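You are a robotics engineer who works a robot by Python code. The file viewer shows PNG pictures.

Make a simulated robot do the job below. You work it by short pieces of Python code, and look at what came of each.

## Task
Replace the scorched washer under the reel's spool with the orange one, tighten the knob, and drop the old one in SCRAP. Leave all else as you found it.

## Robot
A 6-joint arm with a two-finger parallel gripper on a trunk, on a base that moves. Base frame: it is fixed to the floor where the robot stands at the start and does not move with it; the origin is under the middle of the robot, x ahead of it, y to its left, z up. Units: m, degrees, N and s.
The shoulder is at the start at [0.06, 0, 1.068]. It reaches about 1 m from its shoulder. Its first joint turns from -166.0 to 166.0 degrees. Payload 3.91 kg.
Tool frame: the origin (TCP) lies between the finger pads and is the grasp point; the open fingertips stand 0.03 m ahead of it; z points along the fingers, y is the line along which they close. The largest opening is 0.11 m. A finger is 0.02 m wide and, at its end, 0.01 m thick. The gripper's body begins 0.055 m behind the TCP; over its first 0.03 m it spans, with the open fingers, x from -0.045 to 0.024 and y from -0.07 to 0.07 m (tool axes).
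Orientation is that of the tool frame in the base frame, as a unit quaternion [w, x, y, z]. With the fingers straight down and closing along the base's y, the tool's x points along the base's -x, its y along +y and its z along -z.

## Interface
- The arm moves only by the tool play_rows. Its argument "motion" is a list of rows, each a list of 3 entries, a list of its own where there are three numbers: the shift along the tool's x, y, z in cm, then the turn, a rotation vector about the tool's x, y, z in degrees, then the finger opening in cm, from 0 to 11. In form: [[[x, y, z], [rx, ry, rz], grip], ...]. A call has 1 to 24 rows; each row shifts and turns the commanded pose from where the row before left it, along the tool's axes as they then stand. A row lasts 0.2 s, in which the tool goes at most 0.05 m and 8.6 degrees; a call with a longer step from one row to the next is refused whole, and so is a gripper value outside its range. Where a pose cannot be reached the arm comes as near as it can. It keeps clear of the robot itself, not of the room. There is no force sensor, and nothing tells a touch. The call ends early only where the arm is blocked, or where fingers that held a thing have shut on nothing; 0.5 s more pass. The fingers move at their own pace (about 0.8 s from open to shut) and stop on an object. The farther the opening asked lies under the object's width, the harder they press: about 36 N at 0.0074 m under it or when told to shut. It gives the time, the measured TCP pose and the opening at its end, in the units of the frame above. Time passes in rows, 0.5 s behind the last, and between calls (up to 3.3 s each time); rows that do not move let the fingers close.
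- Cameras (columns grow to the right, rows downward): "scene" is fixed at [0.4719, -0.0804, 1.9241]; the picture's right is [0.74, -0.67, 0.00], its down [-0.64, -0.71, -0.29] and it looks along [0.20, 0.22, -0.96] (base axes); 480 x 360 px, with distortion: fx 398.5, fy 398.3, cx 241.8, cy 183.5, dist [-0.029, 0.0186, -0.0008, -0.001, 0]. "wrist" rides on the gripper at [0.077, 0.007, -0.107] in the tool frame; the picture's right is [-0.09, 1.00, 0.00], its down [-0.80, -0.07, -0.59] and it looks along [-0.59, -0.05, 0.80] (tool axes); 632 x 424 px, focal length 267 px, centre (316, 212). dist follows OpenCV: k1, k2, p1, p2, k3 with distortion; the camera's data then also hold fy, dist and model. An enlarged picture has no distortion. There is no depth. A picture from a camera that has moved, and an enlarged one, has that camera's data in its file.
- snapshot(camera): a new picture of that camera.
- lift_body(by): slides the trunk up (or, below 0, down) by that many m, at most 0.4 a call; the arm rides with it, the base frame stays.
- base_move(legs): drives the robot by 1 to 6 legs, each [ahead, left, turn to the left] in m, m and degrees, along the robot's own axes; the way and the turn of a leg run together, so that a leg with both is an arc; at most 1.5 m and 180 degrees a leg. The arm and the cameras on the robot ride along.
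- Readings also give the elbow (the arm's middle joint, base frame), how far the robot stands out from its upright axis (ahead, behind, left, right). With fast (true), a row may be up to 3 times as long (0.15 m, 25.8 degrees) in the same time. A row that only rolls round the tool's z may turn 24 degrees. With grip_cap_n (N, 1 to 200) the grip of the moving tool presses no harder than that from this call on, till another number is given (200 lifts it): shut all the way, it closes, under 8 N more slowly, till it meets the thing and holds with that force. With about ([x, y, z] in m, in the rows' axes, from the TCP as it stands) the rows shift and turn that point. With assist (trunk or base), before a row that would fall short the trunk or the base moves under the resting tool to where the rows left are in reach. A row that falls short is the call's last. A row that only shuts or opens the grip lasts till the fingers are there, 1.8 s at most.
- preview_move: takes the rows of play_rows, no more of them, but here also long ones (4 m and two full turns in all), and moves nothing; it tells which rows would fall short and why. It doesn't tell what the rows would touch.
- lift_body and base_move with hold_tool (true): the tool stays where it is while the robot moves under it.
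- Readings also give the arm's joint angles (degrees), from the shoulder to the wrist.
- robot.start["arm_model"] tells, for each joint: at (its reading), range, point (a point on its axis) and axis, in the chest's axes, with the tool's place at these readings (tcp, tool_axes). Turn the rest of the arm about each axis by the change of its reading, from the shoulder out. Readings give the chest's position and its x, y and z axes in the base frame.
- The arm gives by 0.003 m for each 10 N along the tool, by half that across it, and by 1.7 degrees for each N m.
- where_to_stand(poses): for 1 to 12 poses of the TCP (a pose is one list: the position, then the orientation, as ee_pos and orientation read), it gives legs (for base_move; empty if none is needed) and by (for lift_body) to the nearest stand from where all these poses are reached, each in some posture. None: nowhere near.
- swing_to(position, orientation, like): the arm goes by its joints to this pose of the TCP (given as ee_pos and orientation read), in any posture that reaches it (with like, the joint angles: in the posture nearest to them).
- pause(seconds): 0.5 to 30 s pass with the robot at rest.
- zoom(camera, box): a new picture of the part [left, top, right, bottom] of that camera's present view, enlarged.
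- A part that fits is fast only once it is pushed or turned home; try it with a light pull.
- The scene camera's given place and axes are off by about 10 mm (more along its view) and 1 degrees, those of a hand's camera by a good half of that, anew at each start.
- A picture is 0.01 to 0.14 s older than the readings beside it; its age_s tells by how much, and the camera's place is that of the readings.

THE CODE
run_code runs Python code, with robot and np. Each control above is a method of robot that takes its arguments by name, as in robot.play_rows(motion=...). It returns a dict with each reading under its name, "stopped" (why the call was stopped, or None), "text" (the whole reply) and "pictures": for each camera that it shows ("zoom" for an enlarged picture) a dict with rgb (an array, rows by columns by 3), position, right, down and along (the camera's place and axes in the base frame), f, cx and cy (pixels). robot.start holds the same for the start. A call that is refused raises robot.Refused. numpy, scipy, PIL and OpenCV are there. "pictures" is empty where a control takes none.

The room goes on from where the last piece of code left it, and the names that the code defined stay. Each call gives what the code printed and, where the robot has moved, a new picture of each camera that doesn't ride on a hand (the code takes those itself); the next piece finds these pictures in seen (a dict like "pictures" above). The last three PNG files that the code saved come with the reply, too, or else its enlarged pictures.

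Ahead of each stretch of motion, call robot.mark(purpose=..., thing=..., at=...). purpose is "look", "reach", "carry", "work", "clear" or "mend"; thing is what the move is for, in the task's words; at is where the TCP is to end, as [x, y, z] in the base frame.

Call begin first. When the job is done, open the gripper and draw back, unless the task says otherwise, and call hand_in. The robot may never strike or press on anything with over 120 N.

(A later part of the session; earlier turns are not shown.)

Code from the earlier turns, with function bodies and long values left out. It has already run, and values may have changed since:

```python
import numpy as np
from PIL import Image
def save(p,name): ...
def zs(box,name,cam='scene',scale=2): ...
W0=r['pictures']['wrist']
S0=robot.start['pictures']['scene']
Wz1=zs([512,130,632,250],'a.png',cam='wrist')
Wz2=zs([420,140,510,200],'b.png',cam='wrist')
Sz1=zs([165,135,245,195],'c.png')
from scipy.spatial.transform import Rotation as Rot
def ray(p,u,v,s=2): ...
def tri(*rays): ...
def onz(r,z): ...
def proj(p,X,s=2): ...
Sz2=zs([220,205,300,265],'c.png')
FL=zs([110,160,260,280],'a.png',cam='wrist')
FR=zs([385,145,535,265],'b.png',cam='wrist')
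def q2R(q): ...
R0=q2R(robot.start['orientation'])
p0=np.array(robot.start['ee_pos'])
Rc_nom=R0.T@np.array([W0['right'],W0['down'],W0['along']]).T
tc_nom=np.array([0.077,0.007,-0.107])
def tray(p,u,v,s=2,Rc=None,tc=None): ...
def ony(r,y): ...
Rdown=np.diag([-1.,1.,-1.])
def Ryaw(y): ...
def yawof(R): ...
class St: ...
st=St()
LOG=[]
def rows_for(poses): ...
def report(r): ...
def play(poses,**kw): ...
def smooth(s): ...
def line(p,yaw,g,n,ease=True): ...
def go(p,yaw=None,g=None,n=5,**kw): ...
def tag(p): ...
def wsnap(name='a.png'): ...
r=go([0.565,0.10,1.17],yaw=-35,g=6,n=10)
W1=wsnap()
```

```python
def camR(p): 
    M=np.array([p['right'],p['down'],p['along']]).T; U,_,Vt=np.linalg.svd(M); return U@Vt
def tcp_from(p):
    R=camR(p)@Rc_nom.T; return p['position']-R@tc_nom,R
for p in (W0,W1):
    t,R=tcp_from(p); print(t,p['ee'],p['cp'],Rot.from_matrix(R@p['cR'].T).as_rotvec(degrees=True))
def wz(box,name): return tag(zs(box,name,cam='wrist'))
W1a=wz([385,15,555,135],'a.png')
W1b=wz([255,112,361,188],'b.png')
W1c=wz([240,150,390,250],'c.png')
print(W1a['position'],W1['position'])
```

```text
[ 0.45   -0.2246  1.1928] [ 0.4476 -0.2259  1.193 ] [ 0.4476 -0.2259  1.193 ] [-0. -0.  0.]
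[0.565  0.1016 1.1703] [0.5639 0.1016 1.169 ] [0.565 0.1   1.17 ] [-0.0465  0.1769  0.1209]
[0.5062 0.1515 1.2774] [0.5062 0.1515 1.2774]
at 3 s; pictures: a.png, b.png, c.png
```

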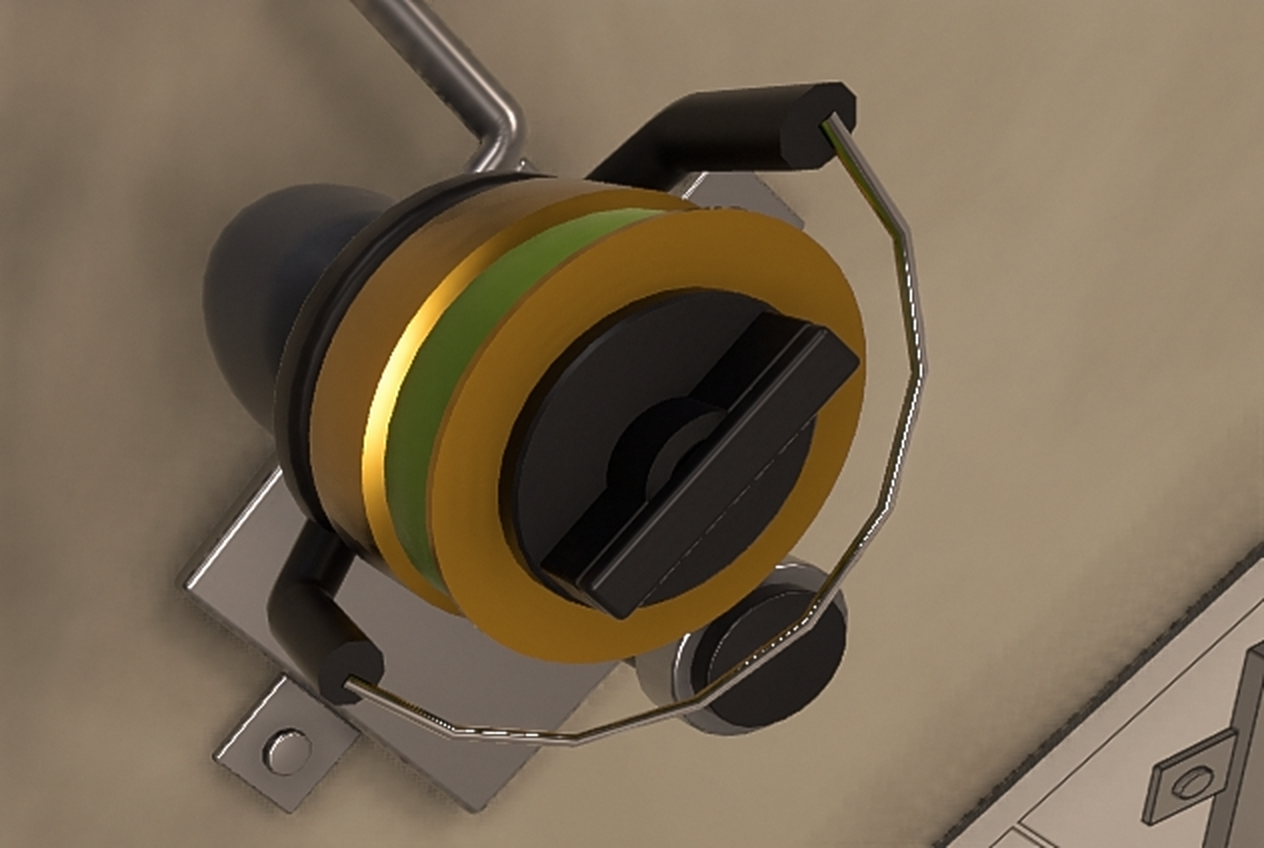

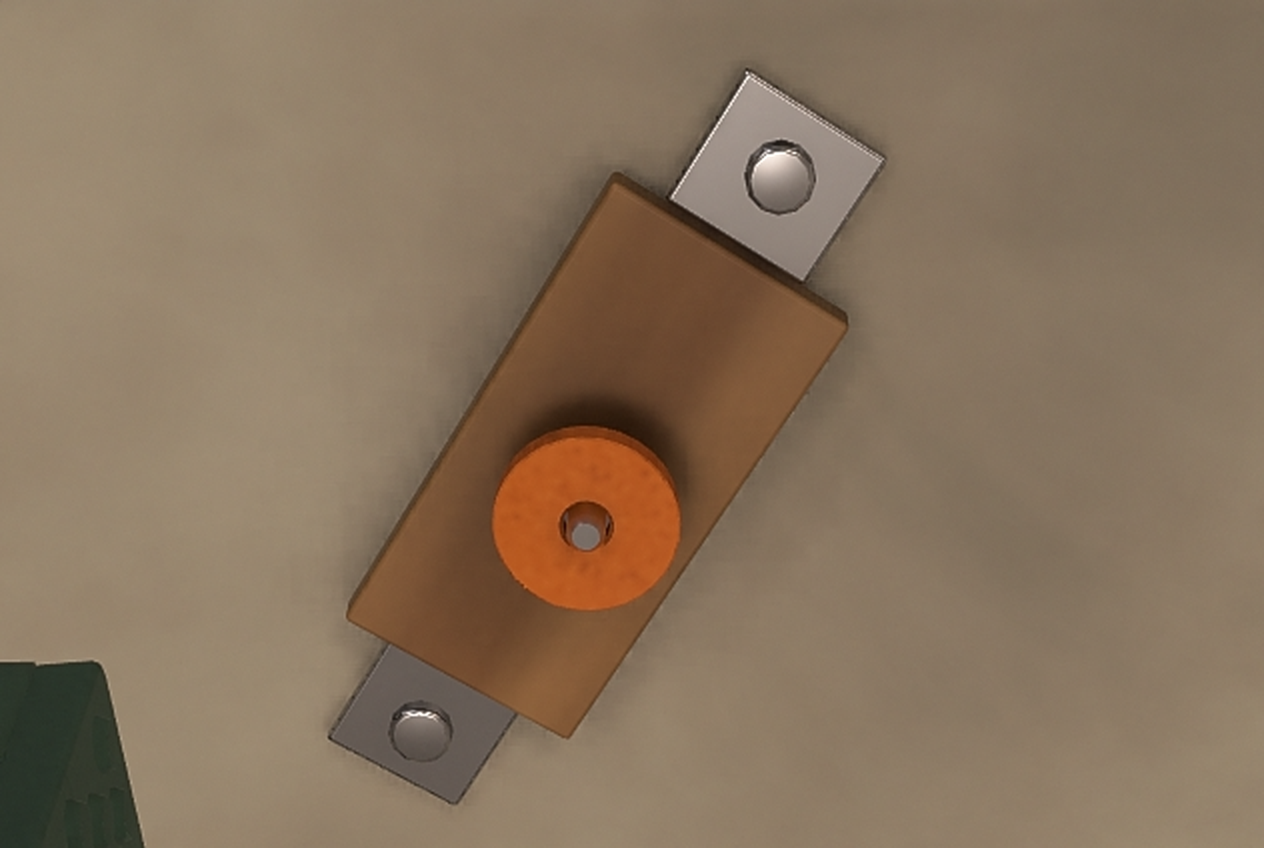

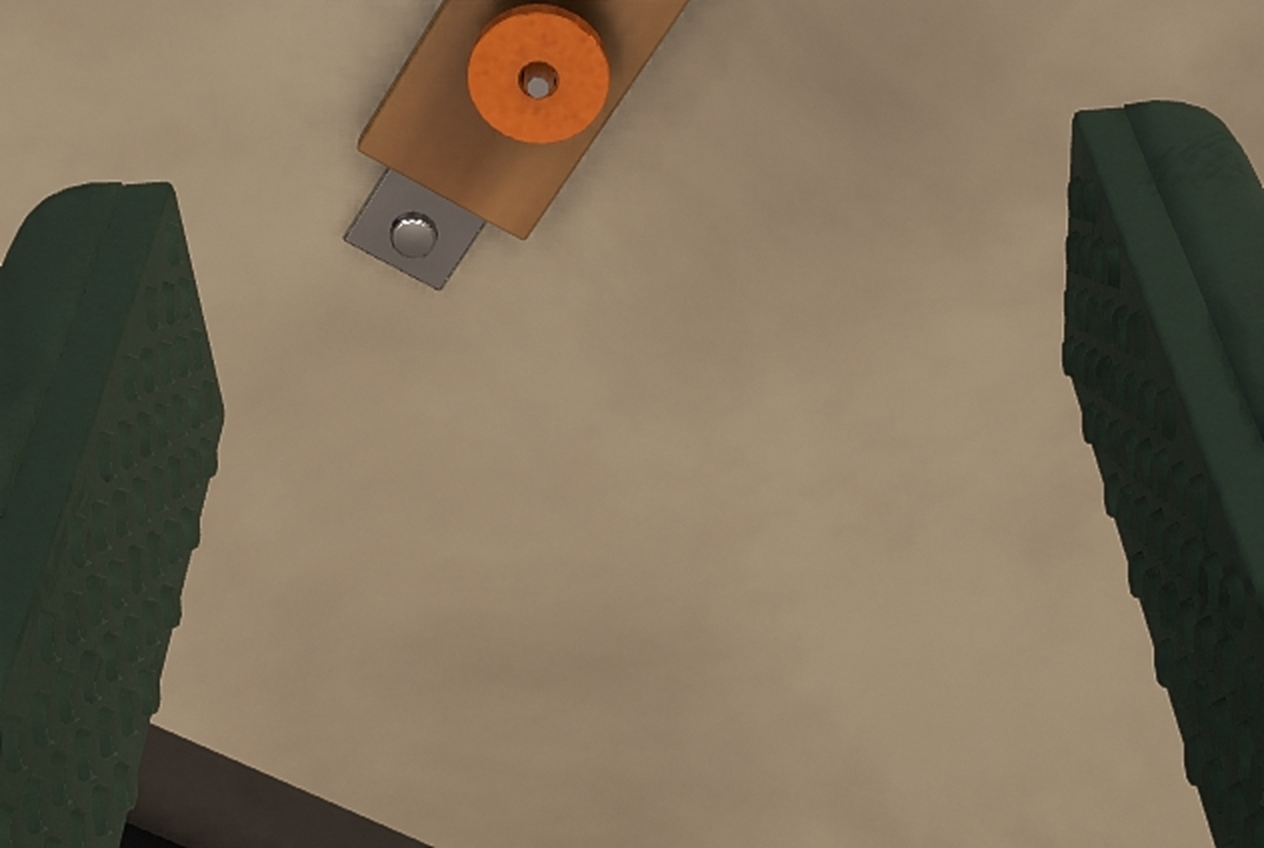

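```python
from scipy.optimize import least_squares
OBS=[]   # (view id, pic, name, u, v, sigma px(2x))
VIEWS={}
def add(vid,p,d,sig=2.0):
    if vid!='S' and vid not in VIEWS: VIEWS[vid]=tcp_from(p)
    for k,(u,v) in d.items(): OBS.append((vid,p,k,u,v,sig))
add(0,Wz1,dict(rbolt=(567,525),pc_near=(636,390),pc_far=(612,627),post=(1142,706),armR=(1195,628),rtab1=(523,498),rtab2=(521,561)))
add(0,Wz2,dict(sbolt1=(875,406),stab1=(940,294),stab2=(946,444),sb1=(771,318),sb2=(790,565)),3)
add(0,W0,dict(tcorner=(655,325)),1.5)
add(1,W1a,dict(rbolt=(288,752),pc_near=(185,587),pc_far=(477,812),post=(777,660),armR=(354,672),armL=(819,127),rtab1=(215,757),rtab2=(292,813),kLn=(820,326),kLf=(860,361),kRf=(624,619),kRn=(584,589)))
add(1,W1b,dict(sbolt1=(780,180),sbolt2=(421,735),peg=(586,536),orange=(586,524),stab1=(748,72),stab2=(885,160),sb1=(614,182),sb2=(848,326),sb3=(347,616),sb4=(568,739)),3)
add(1,W1,dict(tcorner=(391,414)),1.5)
add('S',Sz1,dict(rbolt=(835,443),pc_near=(694,568),pc_far=(877,265),post=(597,167),armR=(557,471),armL=(247,307),rtab1=(848,506),rtab2=(893,427),kLn=(305,309),kLf=(322,280),kRn=(444,379),kRf=(461,349)))
add('S',Sz2,dict(sbolt1=(257,245),sbolt2=(659,465),peg=(460,338),orange=(460,341),stab1=(197,270),stab2=(246,184),sb1=(263,348),sb2=(347,196),sb3=(570,516),sb4=(653,363)))
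FOBS=[(FL,864,103,1,-.055),(FL,929,298,-1,-.055),(FR,291,103,1,.055),(FR,262,310,-1,.055),(W1c,172,183,1,-.03),(W1c,224,414,-1,-.03),(W1c,1074,112,1,.03),(W1c,1063,355,-1,.03)]
def rv(x): return Rot.from_rotvec(x).as_matrix()
CAL={}
def BA(sp=0.0005,sr=0.12,verbose=True):
    names=sorted({o[2] for o in OBS}); names=[n for n in names if len({o[0] for o in OBS if o[2]==n})>1]
    vids=list(VIEWS); obs=[o for o in OBS if o[2] in names]
    X0=np.array([tri(*[ray(o[1],o[3],o[4]) for o in obs if o[2]==n])[0] for n in names])
    nv=len(vids); RS=camR(Sz1)
    def unpack(x):
        tc=tc_nom+x[0:3]; Rc=rv(x[3:6])@Rc_nom
        cams={'S':(Sz1['position']+x[6:9],rv(x[9:12])@RS)}; T={}
        for i,v in enumerate(vids):
            t,R=VIEWS[v]; y=x[15+6*i:21+6*i]; t=t+y[:3]; R=rv(y[3:])@R; T[v]=(t,R); cams[v]=(t+R@tc,R@Rc)
        return tc,Rc,cams,T,dict(zip(names,X0+x[15+6*nv:].reshape(-1,3)))
    def res(x):
        tc,Rc,cams,T,P=unpack(x); out=[]
        for vid,p,k,u,v,s in obs:
            o,R=cams[vid]; d=R.T@(P[k]-o)
            out+=[((d[0]/d[2]*p['f']+p['cx'])*2-u)/s,((d[1]/d[2]*p['f']+p['cy'])*2-v)/s]
        for p,u,v,sx,y in FOBS:
            d=Rc.T@(np.array([sx*(0.01+x[12]),y+np.sign(y)*x[13],0.03+x[14]])-tc)
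            out+=[((d[0]/d[2]*p['f']+p['cx'])*2-u)/3,((d[1]/d[2]*p['f']+p['cy'])*2-v)/4]
        out+=list(x[0:3]/0.004)+list(x[3:6]/np.radians(.5))+list(x[6:9]/0.01)+list(x[9:12]/np.radians(1))+[x[12]/.0005,x[13]/.0005,x[14]/.0005]
        for i in range(nv):
            y=x[15+6*i:21+6*i]; out+=list(y[:3]/sp)+list(y[3:]/np.radians(sr))
        return np.array(out)
    s=least_squares(res,np.zeros(15+6*nv+3*len(names)),x_scale=1e-3)
    tc,Rc,cams,T,P=unpack(s.x); cov=np.linalg.inv(s.jac.T@s.jac); sd=np.sqrt(np.diag(cov))
    CAL.update(tc=tc,Rc=Rc,cams=cams,T=T,P=P)
    print('cost',s.cost,'n',len(s.fun),'tc',tc,'sd',sd[:3],'rot',np.degrees(s.x[3:6]),'sd',np.degrees(sd[3:6]),'fing',s.x[12:15]*1000,'scene',s.x[6:9],np.degrees(s.x[9:12]))
    for i,v in enumerate(vids): print('view',v,(s.x[15+6*i:18+6*i]*1000).round(2),np.degrees(s.x[18+6*i:21+6*i]).round(2))
    if verbose:
        for i,n in enumerate(names): print(n,P[n],(sd[15+6*nv+3*i:18+6*nv+3*i]*1000).round(1))
    for j,o in enumerate(obs):
        if np.hypot(*s.fun[2*j:2*j+2])>2: print('big',o[0],o[2],s.fun[2*j:2*j+2])
BA()
```

```text
cost 10.079449976155686 n 159 tc [ 0.0797  0.0053 -0.1075] sd [0.0009 0.0006 0.001 ] rot [-0.691  -0.2518 -0.4328] sd [0.2035 0.3089 0.1321] fing [-0.3637  0.559   0.0296] scene [0.0065 0.0015 0.0086] [-0.2538 -0.0707 -0.4565]
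view 0 [-0.14  0.09  0.05] [ 0.04 -0.02  0.09]
view 1 [ 0.12 -0.09 -0.07] [-0.01  0.   -0.03]
armL [0.6098 0.262  1.0113] [1.6 1.7 3.6]
armR [0.6329 0.1921 1.0121] [1.2 1.  2.4]
kLf [0.6189 0.2427 1.0495] [1.6 1.4 3. ]
kLn [0.6123 0.2401 1.0504] [1.5 1.4 3.1]
kRf [0.6299 0.2137 1.0477] [1.5 1.1 2.7]
kRn [0.6232 0.2111 1.0485] [1.5 1.1 2.8]
orange [0.6366 0.0217 0.8843] [1.3 1.5 2.8]
pc_far [0.7472 0.2215 0.8699] [1.8 1.9 3.6]
pc_near [0.6646 0.1945 0.8691] [1.5 1.7 3.1]
peg [0.6365 0.0218 0.8884] [1.3 1.5 2.8]
post [0.6923 0.2501 0.9729] [1.6 1.5 3. ]
rbolt [0.7101 0.1957 0.8672] [1.6 1.8 3.3]
rtab1 [0.7027 0.1832 0.8633] [1.6 1.8 3.3]
rtab2 [0.7241 0.1903 0.8646] [1.7 1.8 3.4]
sb1 [0.6057 0.0526 0.8674] [1.3 1.5 2.2]
sb2 [0.643  0.0651 0.8675] [1.3 1.5 2.5]
sb3 [ 0.6304 -0.0219  0.8674] [1.4 1.7 2.9]
sb4 [ 0.6678 -0.0098  0.8678] [1.4 1.7 3. ]
sbolt1 [0.6206 0.0706 0.8661] [1.3 1.5 2.4]
sbolt2 [ 0.6529 -0.0273  0.8673] [1.4 1.7 3. ]
stab1 [0.6068 0.0761 0.8633] [1.4 1.5 2.3]
stab2 [0.6286 0.0832 0.8636] [1.4 1.6 2.5]
tcorner [ 0.5874 -0.2101  0.8605] [1.9 1.9 3.5]
at 3 s; pictures: none, as the robot has not moved
```

```python
r=go([0.621,0.2255,1.108],yaw=-69.3,g=3.0,n=7)
W2=wsnap(); print(tcp_from(W2)[0], Rot.from_matrix(tcp_from(W2)[1]@st.R.T).as_rotvec(degrees=True))
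W2a=wz([235,75,395,195],'b.png')
```

```text
t 5.2 stop None pos [0.6214, 0.2265, 1.108] cmd [0.621  0.2255 1.108 ] d_mm [0.4 1.  0. ] yaw -69.06 rot err [-0.19  0.13  0.24] w 0.0295 J [-28.3, 42.2, 0.0, 57.0, -0.1, 80.9, 97.4]
[0.6206 0.2274 1.1083] [-0.265  -0.0775  0.0497]
at 5 s; pictures: scene, a.png, b.png
```

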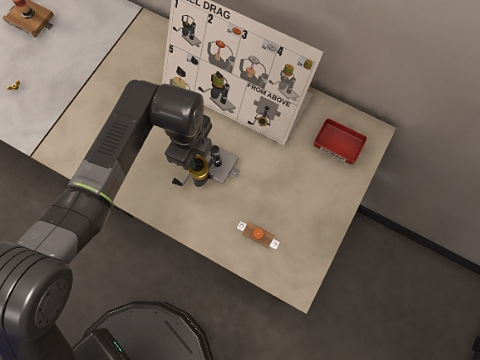

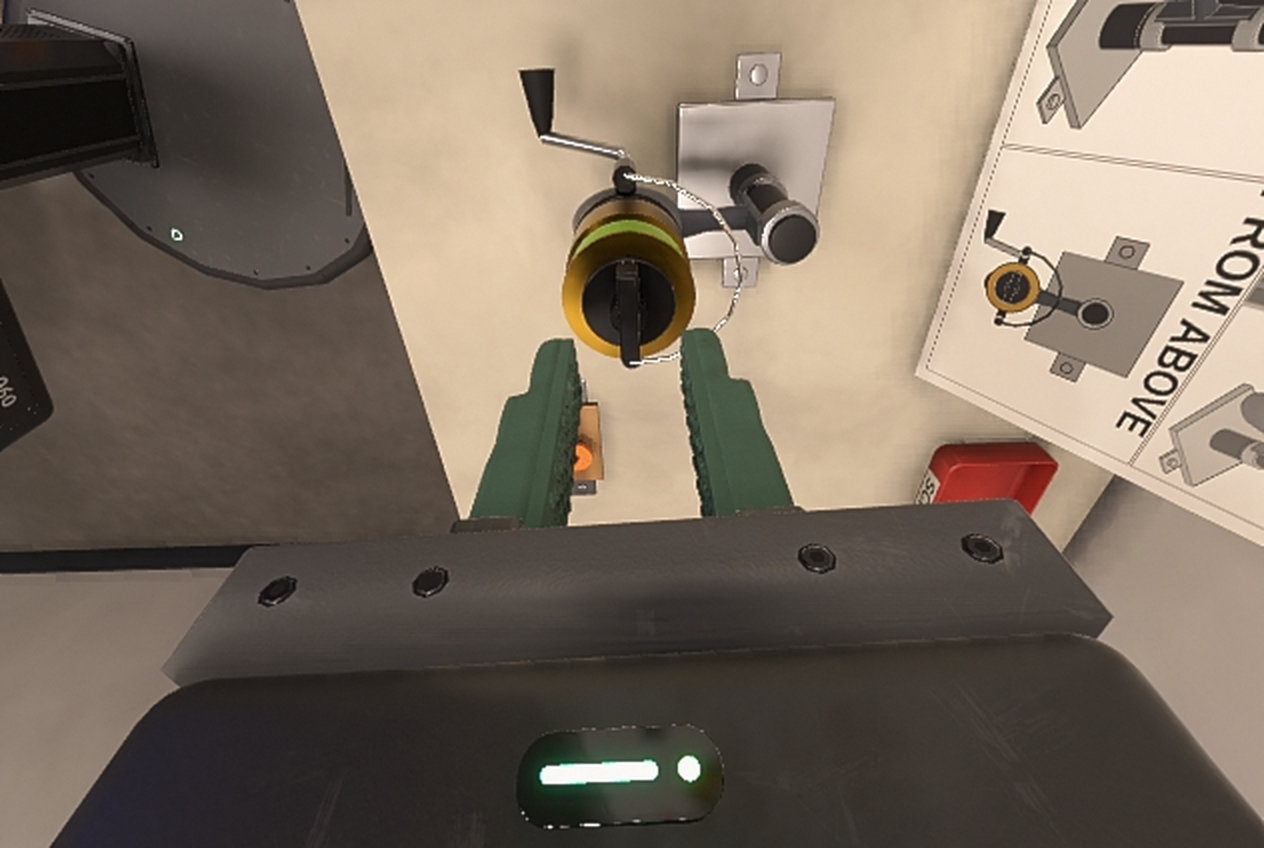

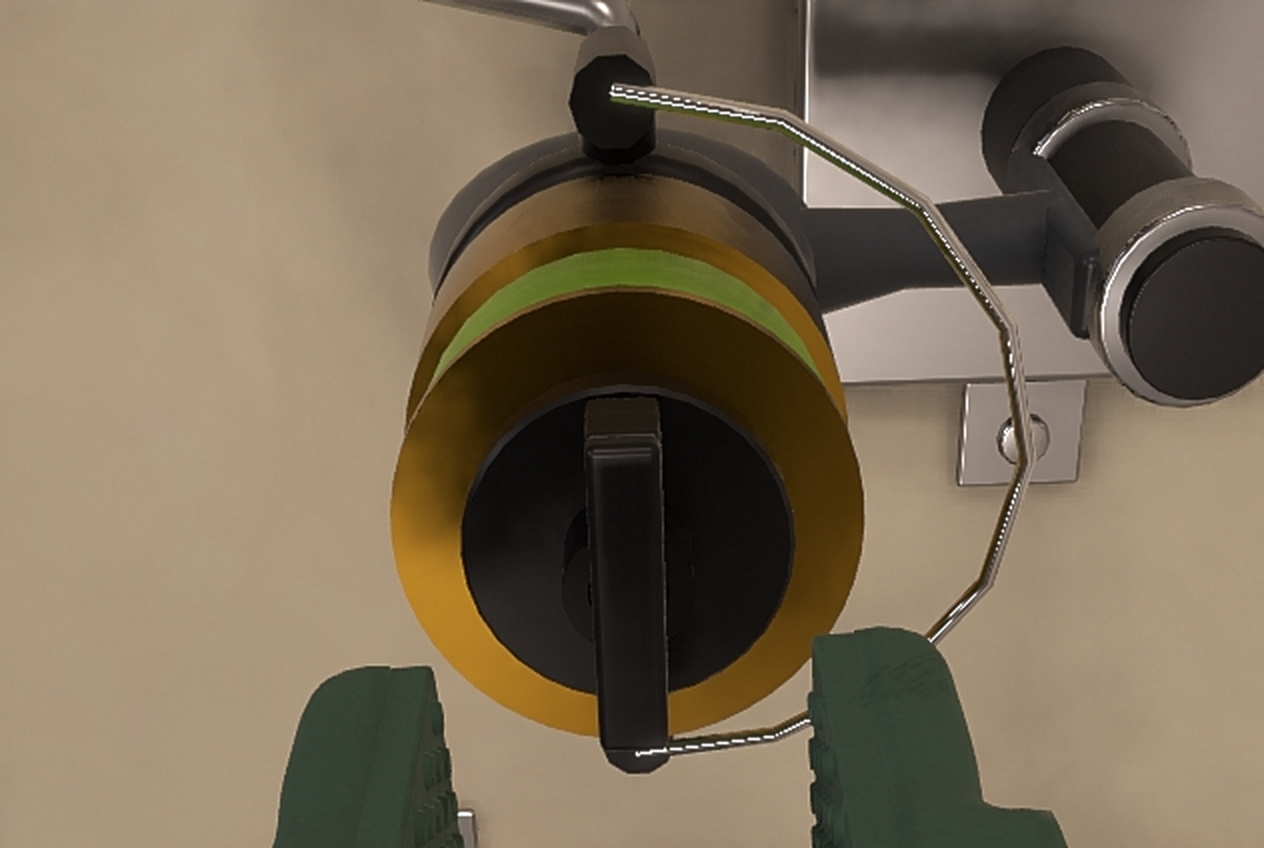

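```python
def gam(p,name,g=0.5,s=2):
    a=(np.clip(p['rgb']/255.,0,1)**g*255).astype(np.uint8); im=Image.fromarray(a); im.resize((im.width*s,im.height*s),Image.LANCZOS).save(name)
W2b=wz([262,118,368,189],'a.png'); gam(W2b,'a.png')
W2c=wz([290,20,470,150],'b.png')
gam(W1a,'c.png')
W2d=wz([250,185,356,256],'d.png')
gam(W2b,'a.png');gam(W2c,'b.png',1);gam(W1a,'c.png')
```

```text
at 5 s; pictures: a.png, b.png, c.png
```

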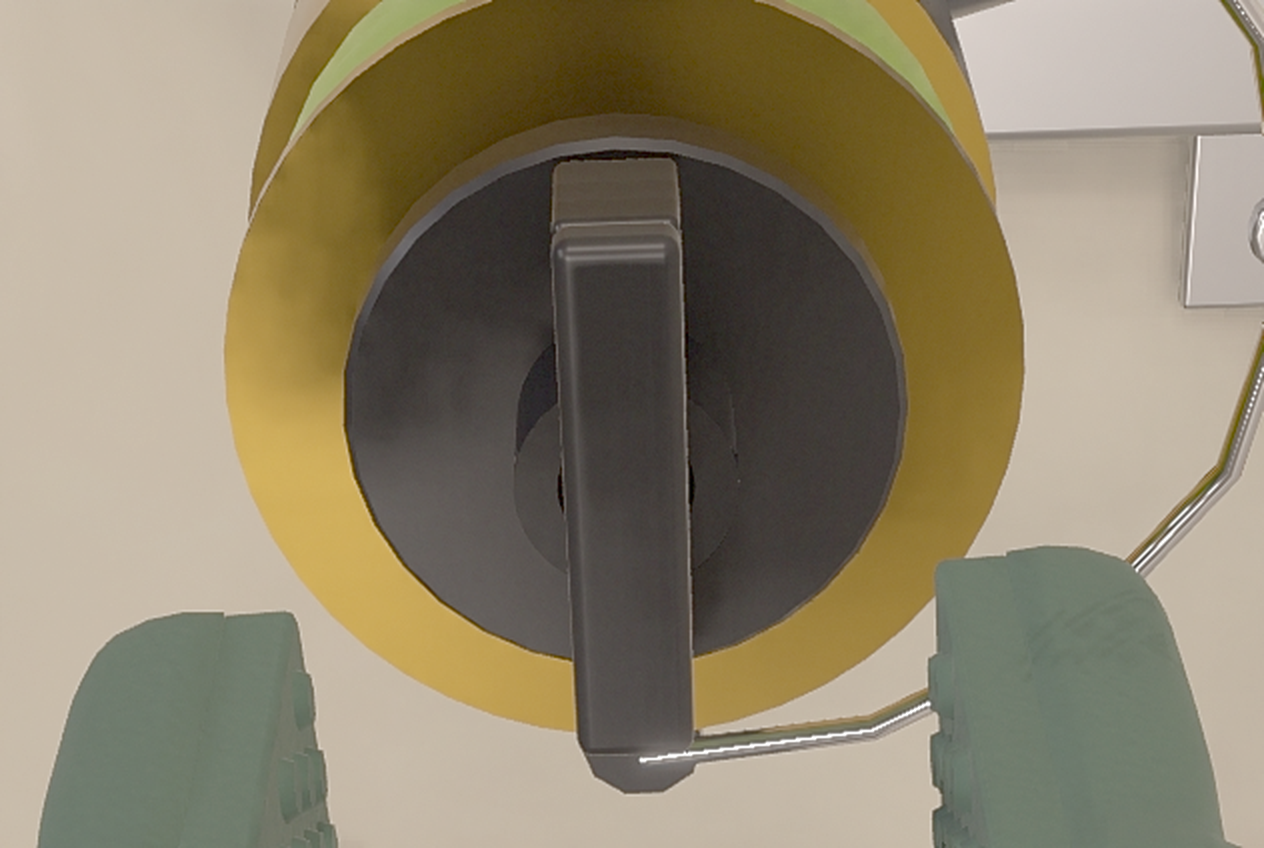

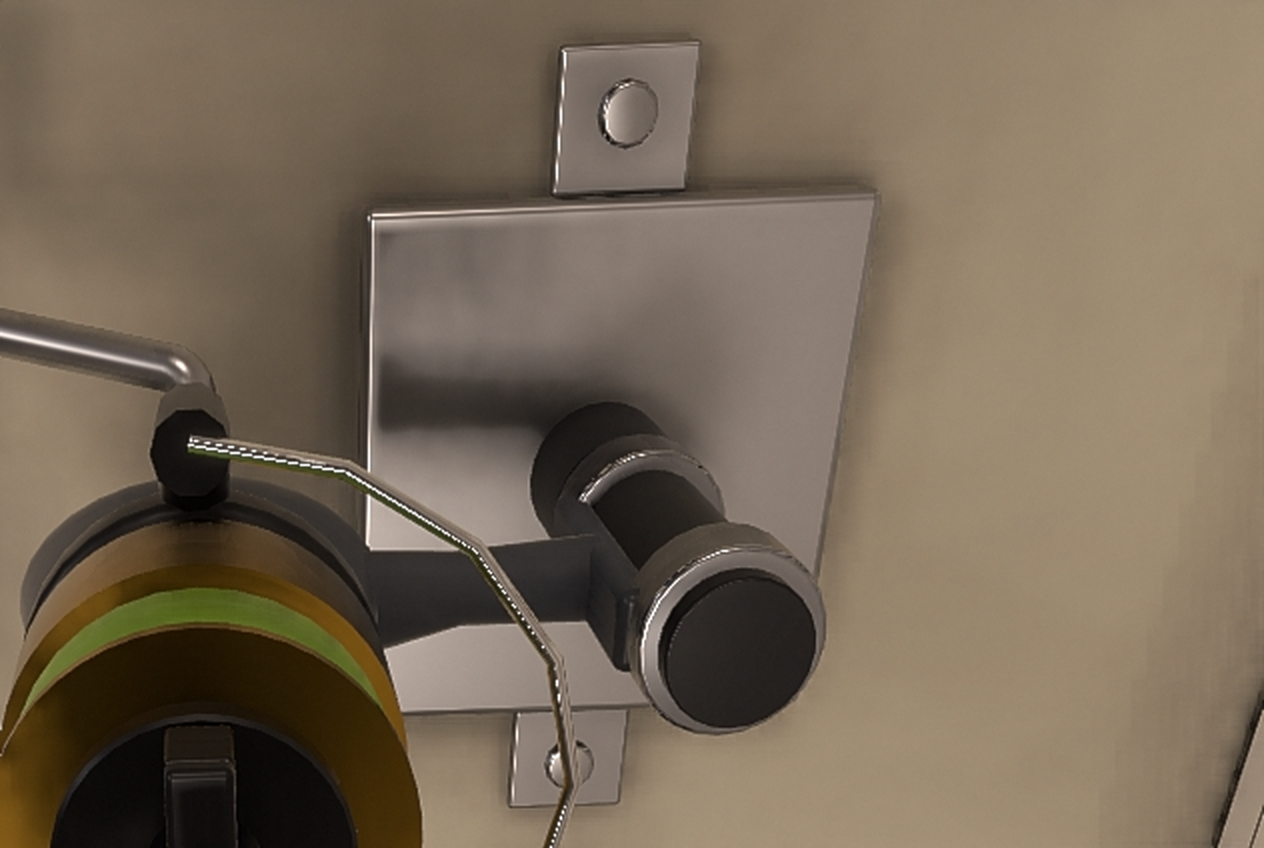

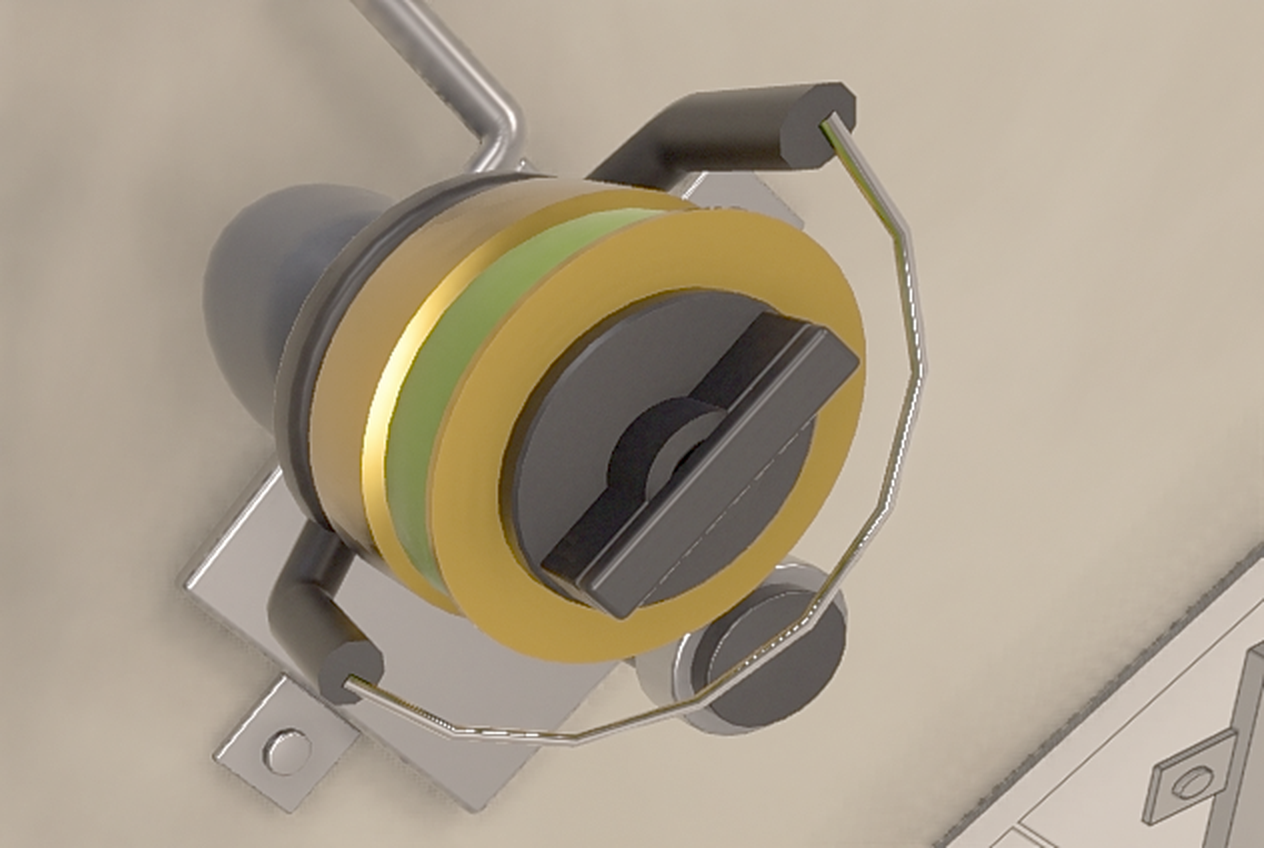

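```python
add(2,W2b,dict(kLn=(556,250),kLf=(679,246),kRn=(579,752),kRf=(693,749)),4)
add(2,W2c,dict(post=(740,652),armL=(190,454),rbolt=(569,766),rtab1=(509,807),rtab2=(620,804),lbolt=(631,114),pc_farL=(878,195)))
add('S',Sz1,dict(lbolt=(425,227),pc_farL=(562,101)))
add(2,W2a,dict(b0=(612,92),b1=(781,119),b2=(924,206),b3=(1010,328),b4=(1027,460),b5=(988,584),b7=(776,736),b8=(637,752)),3)
add(1,W1a,dict(b0=(828,118),b1=(903,238),b2=(920,372),b3=(888,508),b4=(812,622),b5=(700,704),b6=(576,741),b7=(455,734),b8=(347,682)),3)
add('S',Sz1,dict(b0=(245,304),b1=(296,244),b2=(366,204),b3=(440,192),b4=(507,209),b5=(562,256),b6=(590,322),b7=(588,399),b8=(560,473)),3)
add(2,W2,dict(sbolt2=(583,487),sb2=(598,405),sb4=(604,479),card1=(916,375)),1.5)
add(1,W1,dict(card1=(886,403)),1.5)
FOBS+=[(W2b,294,613,1,-.0148),(W2b,936,562,1,.0148)]
BA()
def cam_of(p,vid=None):
    if vid is not None: return CAL['cams'][vid]
    t,R=tcp_from(p); return t+R@CAL['tc'],R@CAL['Rc']
def cray(p,u,v,vid=None):
    o,R=cam_of(p,vid); d=R@np.array([(u/2-p['cx'])/p['f'],(v/2-p['cy'])/p['f'],1]); return o,d/np.linalg.norm(d)
def cproj(p,X,vid=None):
    o,R=cam_of(p,vid); d=(np.atleast_2d(X)-o)@R
    return np.c_[(d[:,0]/d[:,2]*p['f']+p['cx'])*2,(d[:,1]/d[:,2]*p['f']+p['cy'])*2]
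def fitcirc(rays,x0,fix={}):
    idx=[i for i in range(4) if i not in fix]
    def full(y):
        x=np.array(x0,float); x[idx]=y
        for k,v in fix.items(): x[k]=v
        return x
    def f(y):
        x=full(y); return [1000*(np.linalg.norm(onz(r,x[2])[:2]-x[:2])-x[3]) for r in rays]
    s=least_squares(f,np.array(x0,float)[idx],x_scale=1e-3); return full(s.x),float(np.std(s.fun).round(3))
sp=[cray(W2a,u,v,2) for u,v in [(391,510),(864,510),(620,294),(480,680),(560,727),(760,699),(430,395),(820,390)]]+[cray(W1a,u,v,1) for u,v in [(720,209),(866,350),(585,663),(433,510),(480,635),(800,232),(790,555),(520,315)]]
c,e=fitcirc(sp,[.621,.227,1.03,.024]);print('spool top',c,e)
kd=[cray(W2b,u,v,2) for u,v in [(350,400),(900,400),(615,150),(480,628),(790,618),(440,210),(790,205)]]
print('knob disc',fitcirc(kd,[.621,.227,1.03,.016],{0:c[0],1:c[1]}))
hub=[cray(W2b,u,v,2) for u,v in [(514,480),(738,470),(556,403),(563,572),(692,398),(695,565)]]
print('hub',fitcirc(hub,[.621,.227,1.04,.006],{0:c[0],1:c[1]}))
hub=[cray(W1a,u,v,1) for u,v in [(646,490),(662,445),(690,420),(724,412)]]
print('hub',fitcirc(hub,[.621,.227,1.04,.006],{0:c[0],1:c[1]}))
```

```text
cost 22.77300895205685 n 257 tc [ 0.0797  0.0052 -0.1077] sd [0.0006 0.0004 0.0008] rot [-0.7448 -0.2392 -0.4516] sd [0.1397 0.2154 0.1038] fing [-0.3601  0.6075  0.0332] scene [0.0064 0.0009 0.009 ] [-0.203  -0.0637 -0.4521]
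view 0 [-0.16  0.08  0.03] [ 0.04 -0.02  0.09]
view 1 [ 0.12 -0.03 -0.05] [ 0.    0.03 -0.04]
view 2 [ 0.02 -0.06 -0.01] [-0.02 -0.02  0.03]
armL [0.6094 0.262  1.0124] [0.6 0.6 1.3]
armR [0.6327 0.1923 1.0126] [0.6 0.6 1.4]
b0 [0.6091 0.263  1.0125] [0.6 0.6 1.3]
b1 [0.626  0.2655 1.0142] [0.6 0.6 1.4]
b2 [0.6421 0.2621 1.0156] [0.6 0.6 1.4]
b3 [0.6549 0.2535 1.0173] [0.7 0.6 1.3]
b4 [0.6622 0.241  1.0184] [0.7 0.6 1.3]
b5 [0.6639 0.2259 1.0176] [0.7 0.6 1.3]
b6 [0.6584 0.2111 1.017 ] [1.1 0.8 2.2]
b7 [0.6478 0.1991 1.0151] [0.6 0.6 1.3]
b8 [0.6327 0.1911 1.0131] [0.6 0.6 1.2]
card1 [0.8703 0.1601 0.8694] [3.4 1.6 4.5]
kLf [0.6189 0.2429 1.0499] [0.5 0.5 1.1]
kLn [0.6127 0.2407 1.0497] [0.5 0.5 1.1]
kRf [0.6289 0.2133 1.05  ] [0.5 0.5 1.1]
kRn [0.6226 0.2111 1.0498] [0.5 0.5 1. ]
lbolt [0.675  0.3035 0.8663] [0.9 1.1 2.9]
orange [0.6365 0.0221 0.8843] [0.9 1.1 2. ]
pc_far [0.747  0.2219 0.8704] [1.  1.1 2.1]
pc_farL [0.7201 0.3047 0.8691] [1.1 1.1 2.9]
pc_near [0.6643 0.1949 0.8696] [0.8 1.  1.8]
peg [0.6364 0.0222 0.8885] [0.9 1.1 2. ]
post [0.692  0.2504 0.9733] [0.7 0.7 1.6]
rbolt [0.7098 0.196  0.8679] [0.8 1.  1.9]
rtab1 [0.7022 0.1833 0.8644] [0.8 1.  1.8]
rtab2 [0.7239 0.1906 0.8653] [0.9 1.  1.9]
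sb1 [0.6055 0.053  0.8677] [0.9 1.  1.4]
sb2 [0.6429 0.0656 0.8677] [0.8 1.  1.5]
sb3 [ 0.6303 -0.0215  0.8673] [1.  1.2 2. ]
sb4 [ 0.6677 -0.0095  0.8678] [1.  1.2 2. ]
sbolt1 [0.6204 0.0711 0.8664] [0.9 1.  1.4]
sbolt2 [ 0.6529 -0.0269  0.8665] [1.  1.2 2. ]
stab1 [0.6066 0.0766 0.8636] [0.9 1.  1.4]
stab2 [0.6284 0.0836 0.8639] [0.9 1.  1.5]
tcorner [ 0.5874 -0.2098  0.8604] [1.6 1.6 2.9]
spool top [0.6211 0.2271 1.0326 0.0243] 0.305
knob disc (array([0.6211, 0.2271, 1.0378, 0.0166]), 0.296)
hub (array([0.6211, 0.2271, 1.0466, 0.0065]), 0.253)
hub (array([0.6211, 0.2271, 1.0461, 0.0063]), 0.167)
at 5 s; pictures: none, as the robot has not moved
```

```python
st.p=st.p+np.array([-0.0002,0.0016,0.0002]); st.yaw+=0.13; st.R=Ryaw(st.yaw)
AX=np.array([0.6210,0.2271])
def at(z,xy=None): xy=AX if xy is None else xy; return np.array([xy[0],xy[1],z])
robot.mark(purpose='reach',thing='knob',at=list(at(1.0695)))
ps=line(at(1.0695),-71.3,2.6,4); ps.append((ps[-1][0],ps[-1][1],0.0))
r=play(ps); st.yaw=-71.3
W3=wsnap(); print(tcp_from(W3)[0])
W3a=wz([262,135,368,206],'b.png'); gam(W3a,'b.png',.6)
```

```text
t 6.9 stop None pos [0.6197, 0.2274, 1.0695] cmd [0.621  0.2271 1.0695] d_mm [-1.3  0.3  0. ] yaw -71.45 rot err [-0.12  0.23 -0.15] w 0.0115 J [-28.2, 44.0, 0.0, 60.3, 0.0, 75.9, 99.6]
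[0.6204 0.2289 1.0687]
at 7 s; pictures: scene, a.png, b.png
```

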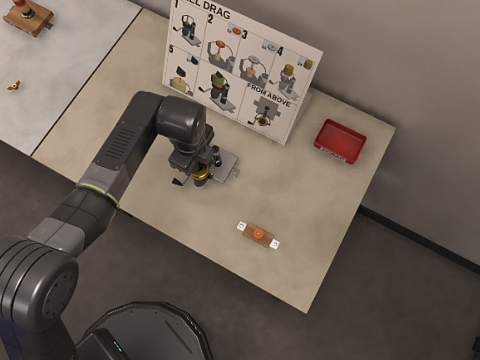

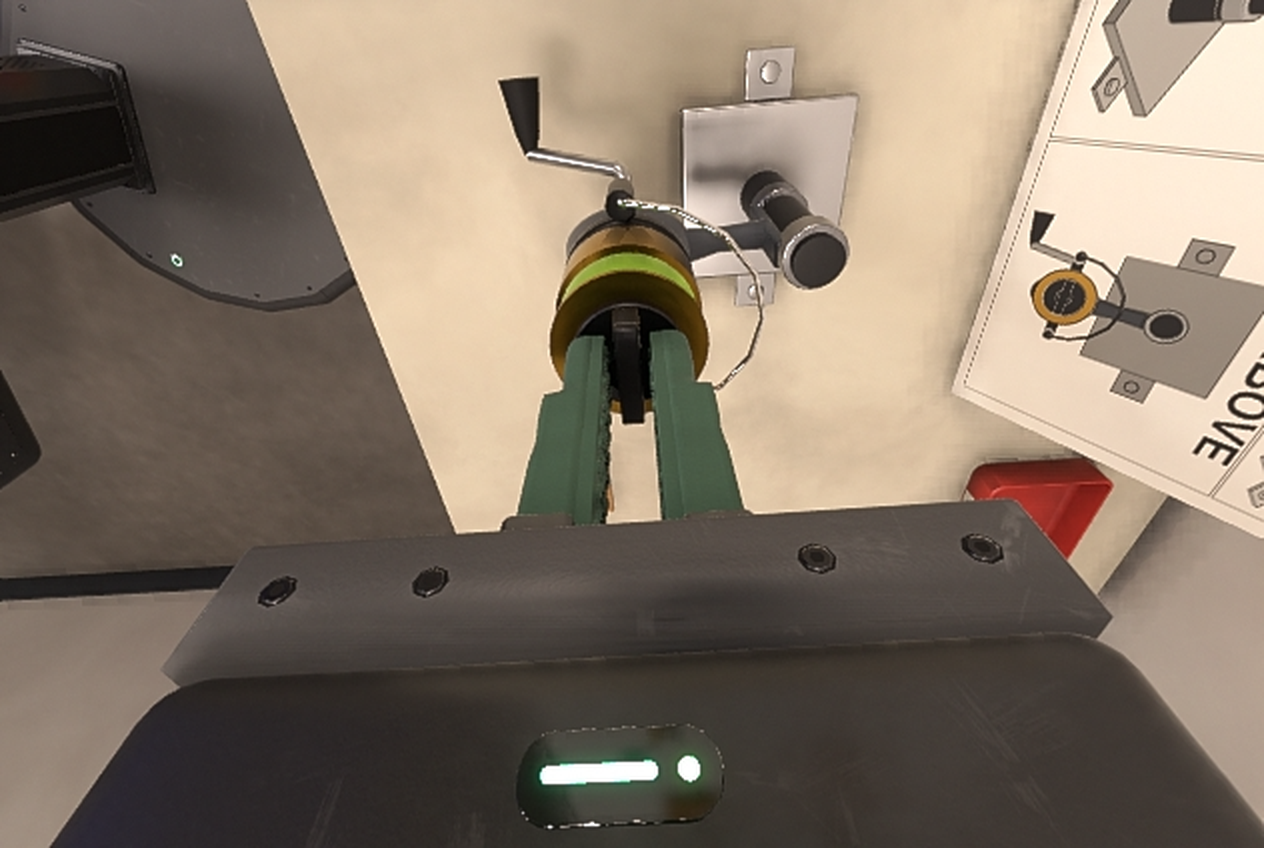

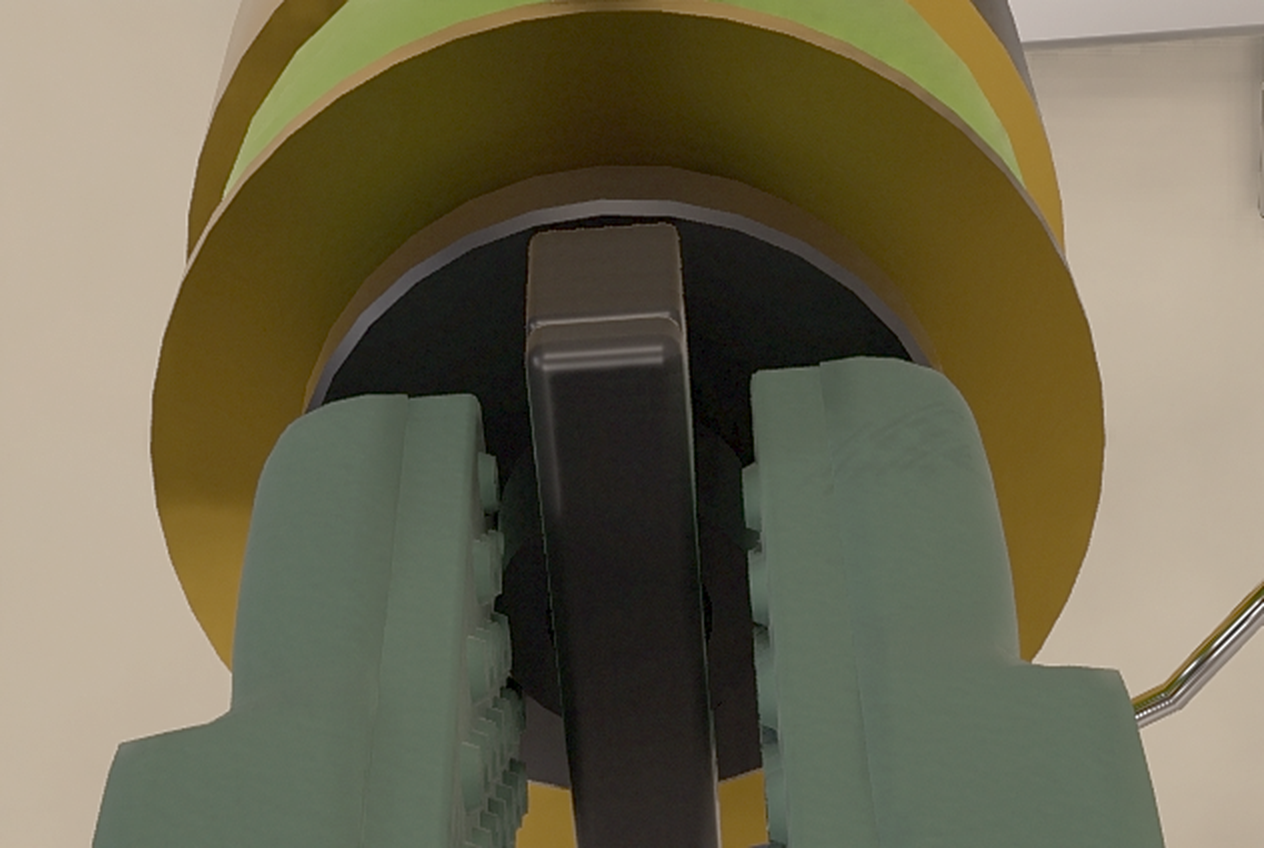

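```python
def tr(p,u,v): return tray(p,u,v,2,CAL['Rc'],CAL['tc'])
sp=[tr(W3a,u,v) for u,v in [(151,440),(1105,430),(630,12),(230,672),(1028,660),(400,60),(850,55),(186,270),(1068,265)]]
print(fitcirc(sp,[0,0,.037,.0243],{3:.0243}))
print(fitcirc(sp,[0,0,.037,.0243],{2:.0369}))
for u,v in [(529,352),(688,345)]: print(onz(tr(W3a,u,v),0.0196))
for u,v in [(623,423),(644,422)]: print(onz(tr(W3,u,v),0.0196))
def pnp(obs,p0,sp=0.0007,sr=0.15):
    t0,R0_=tcp_from(p0); t0=(t0+p0['ee']+p0['cp'])/3; R0_=Rot.from_matrix([R0_,p0['R'],p0['cR']]).mean().as_matrix()
    def f(x):
        t=t0+x[:3];R=rv(x[3:])@R0_; o=t+R@CAL['tc'];Rc=R@CAL['Rc'];out=[]
        for p,k,u,v,s in obs:
            d=Rc.T@(CAL['P'][k]-o); out+=[((d[0]/d[2]*p['f']+p['cx'])*2-u)/s,((d[1]/d[2]*p['f']+p['cy'])*2-v)/s]
        return np.r_[out,x[:3]/sp,x[3:]/np.radians(sr)]
    s=least_squares(f,np.zeros(6),x_scale=1e-3); R=rv(s.x[3:])@R0_
    print('pnp',t0+s.x[:3],'vs cmd mm',((t0+s.x[:3]-p0['cp'])*1000).round(2),Rot.from_matrix(R@p0['cR'].T).as_rotvec(degrees=True).round(2),'cost %.1f'%s.cost)
    return t0+s.x[:3],R
W3b=wz([270,15,480,215],'a.png')
# finger outline in tool frame
def onx(r,x):
    o,d=r; return o+d*(x-o[0])/d[0]
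for u,v in [(752,373),(960,390),(1018,660),(1119,671),(1165,846)]: print(onx(tr(W3a,u,v),0.0096))
for u,v in [(728,440),(744,510)]: print(onx(tr(W3,u,v),0.0096))
```

```text
(array([0.0013, 0.0001, 0.0367, 0.0243]), 0.083)
(array([0.0012, 0.0001, 0.0369, 0.0243]), 0.083)
[ 0.0168 -0.0032  0.0196]
[0.0166 0.0038 0.0196]
[-0.0139 -0.0032  0.0196]
[-0.0141  0.003   0.0196]
[0.0096 0.0066 0.0302]
[0.0096 0.0163 0.0269]
[0.0096 0.0164 0.003 ]
[0.0096 0.0204 0.0016]
[ 0.0096  0.0205 -0.0107]
[ 0.0096  0.0208 -0.0209]
[ 0.0096  0.0205 -0.0409]
at 7 s; pictures: a.png
```

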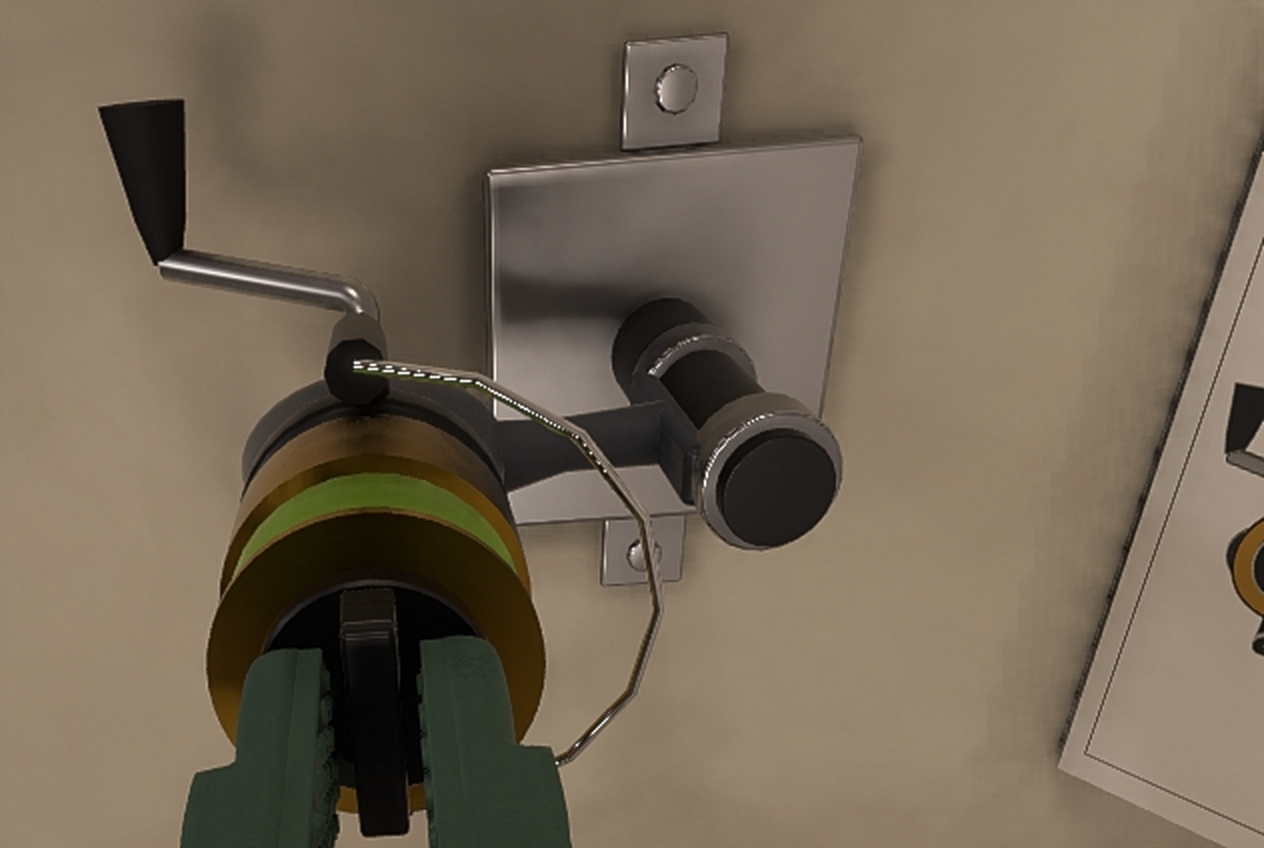

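```python
add(3,W3b,dict(post=(779,490),armL=(357,372),rtab1=(602,585),rtab2=(680,580),lbolt=(678,89),pc_farL=(862,140),b0=(355,366),b1=(479,379),b2=(580,434),b3=(645,518),b4=(659,608),b5=(634,694),card1=(1058,768)),2)
add(3,W3a,dict(kLn=(529,352),kLf=(688,345)),5)
add(3,W3b,dict(kRn=(360,836),kRf=(409,833),pc_nearL=(487,173)),2)
add(2,W2c,dict(pc_nearL=(368,213)),2)
FOBS+=[(W3a,478,395,1,-.0058),(W3a,752,373,1,.0058)]
def roll(total,ab=(0,0,0),dz=0.0,g=None,step=22.,pre=[],post=[],**kw):
    # total: degrees anticlockwise seen from above; ab: pivot in tool frame; dz: rise
    g=st.g if g is None else g
    n=int(np.ceil(abs(total)/step))+1; w=np.ones(n); w[0]=w[-1]=.5; w/=w.sum()
    rows=pre+[[[0,0,float(-dz*100*x)],[0,0,float(-total*x)],float(g)] for x in w]+post
    if np.any(ab): kw['about']=[float(x) for x in ab]
    r=robot.play_rows(motion=rows,**kw)
    c=st.p+st.R@np.array(ab); st.yaw+=total; st.R=Ryaw(st.yaw); st.p=c-st.R@np.array(ab)+np.array([0,0,dz-sum(x[0][2] for x in pre+post)/100]); st.g=rows[-1][2]; st.last=r
    LOG.append((st.p.copy(),st.R.copy(),{k:v for k,v in r.items() if k!='pictures'})); report(r); return r
robot.mark(purpose='work',thing='knob',at=list(at(1.070)))
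try:
    r=roll(260,ab=(0.0011,0,0),dz=0.001); print('with dz ok')
except robot.Refused as e:
    print('refused',e)
    r=roll(260,ab=(0.0011,0,0))
W4=wsnap(); print(tcp_from(W4)[0])
W4a=wz([262,135,368,206],'b.png'); gam(W4a,'b.png',.6)
```

```text
t 9.9 stop None pos [0.6187, 0.2273, 1.0701] cmd [0.6196 0.228  1.0705] d_mm [-0.9 -0.7 -0.4] yaw -171.17 rot err [ 0.01 -0.11  0.13] w 0.0117 J [-28.4, 43.7, 0.0, 60.6, -0.1, 75.5, -160.4]
with dz ok
[0.6207 0.2279 1.0702]
at 10 s; pictures: scene, a.png, b.png
```

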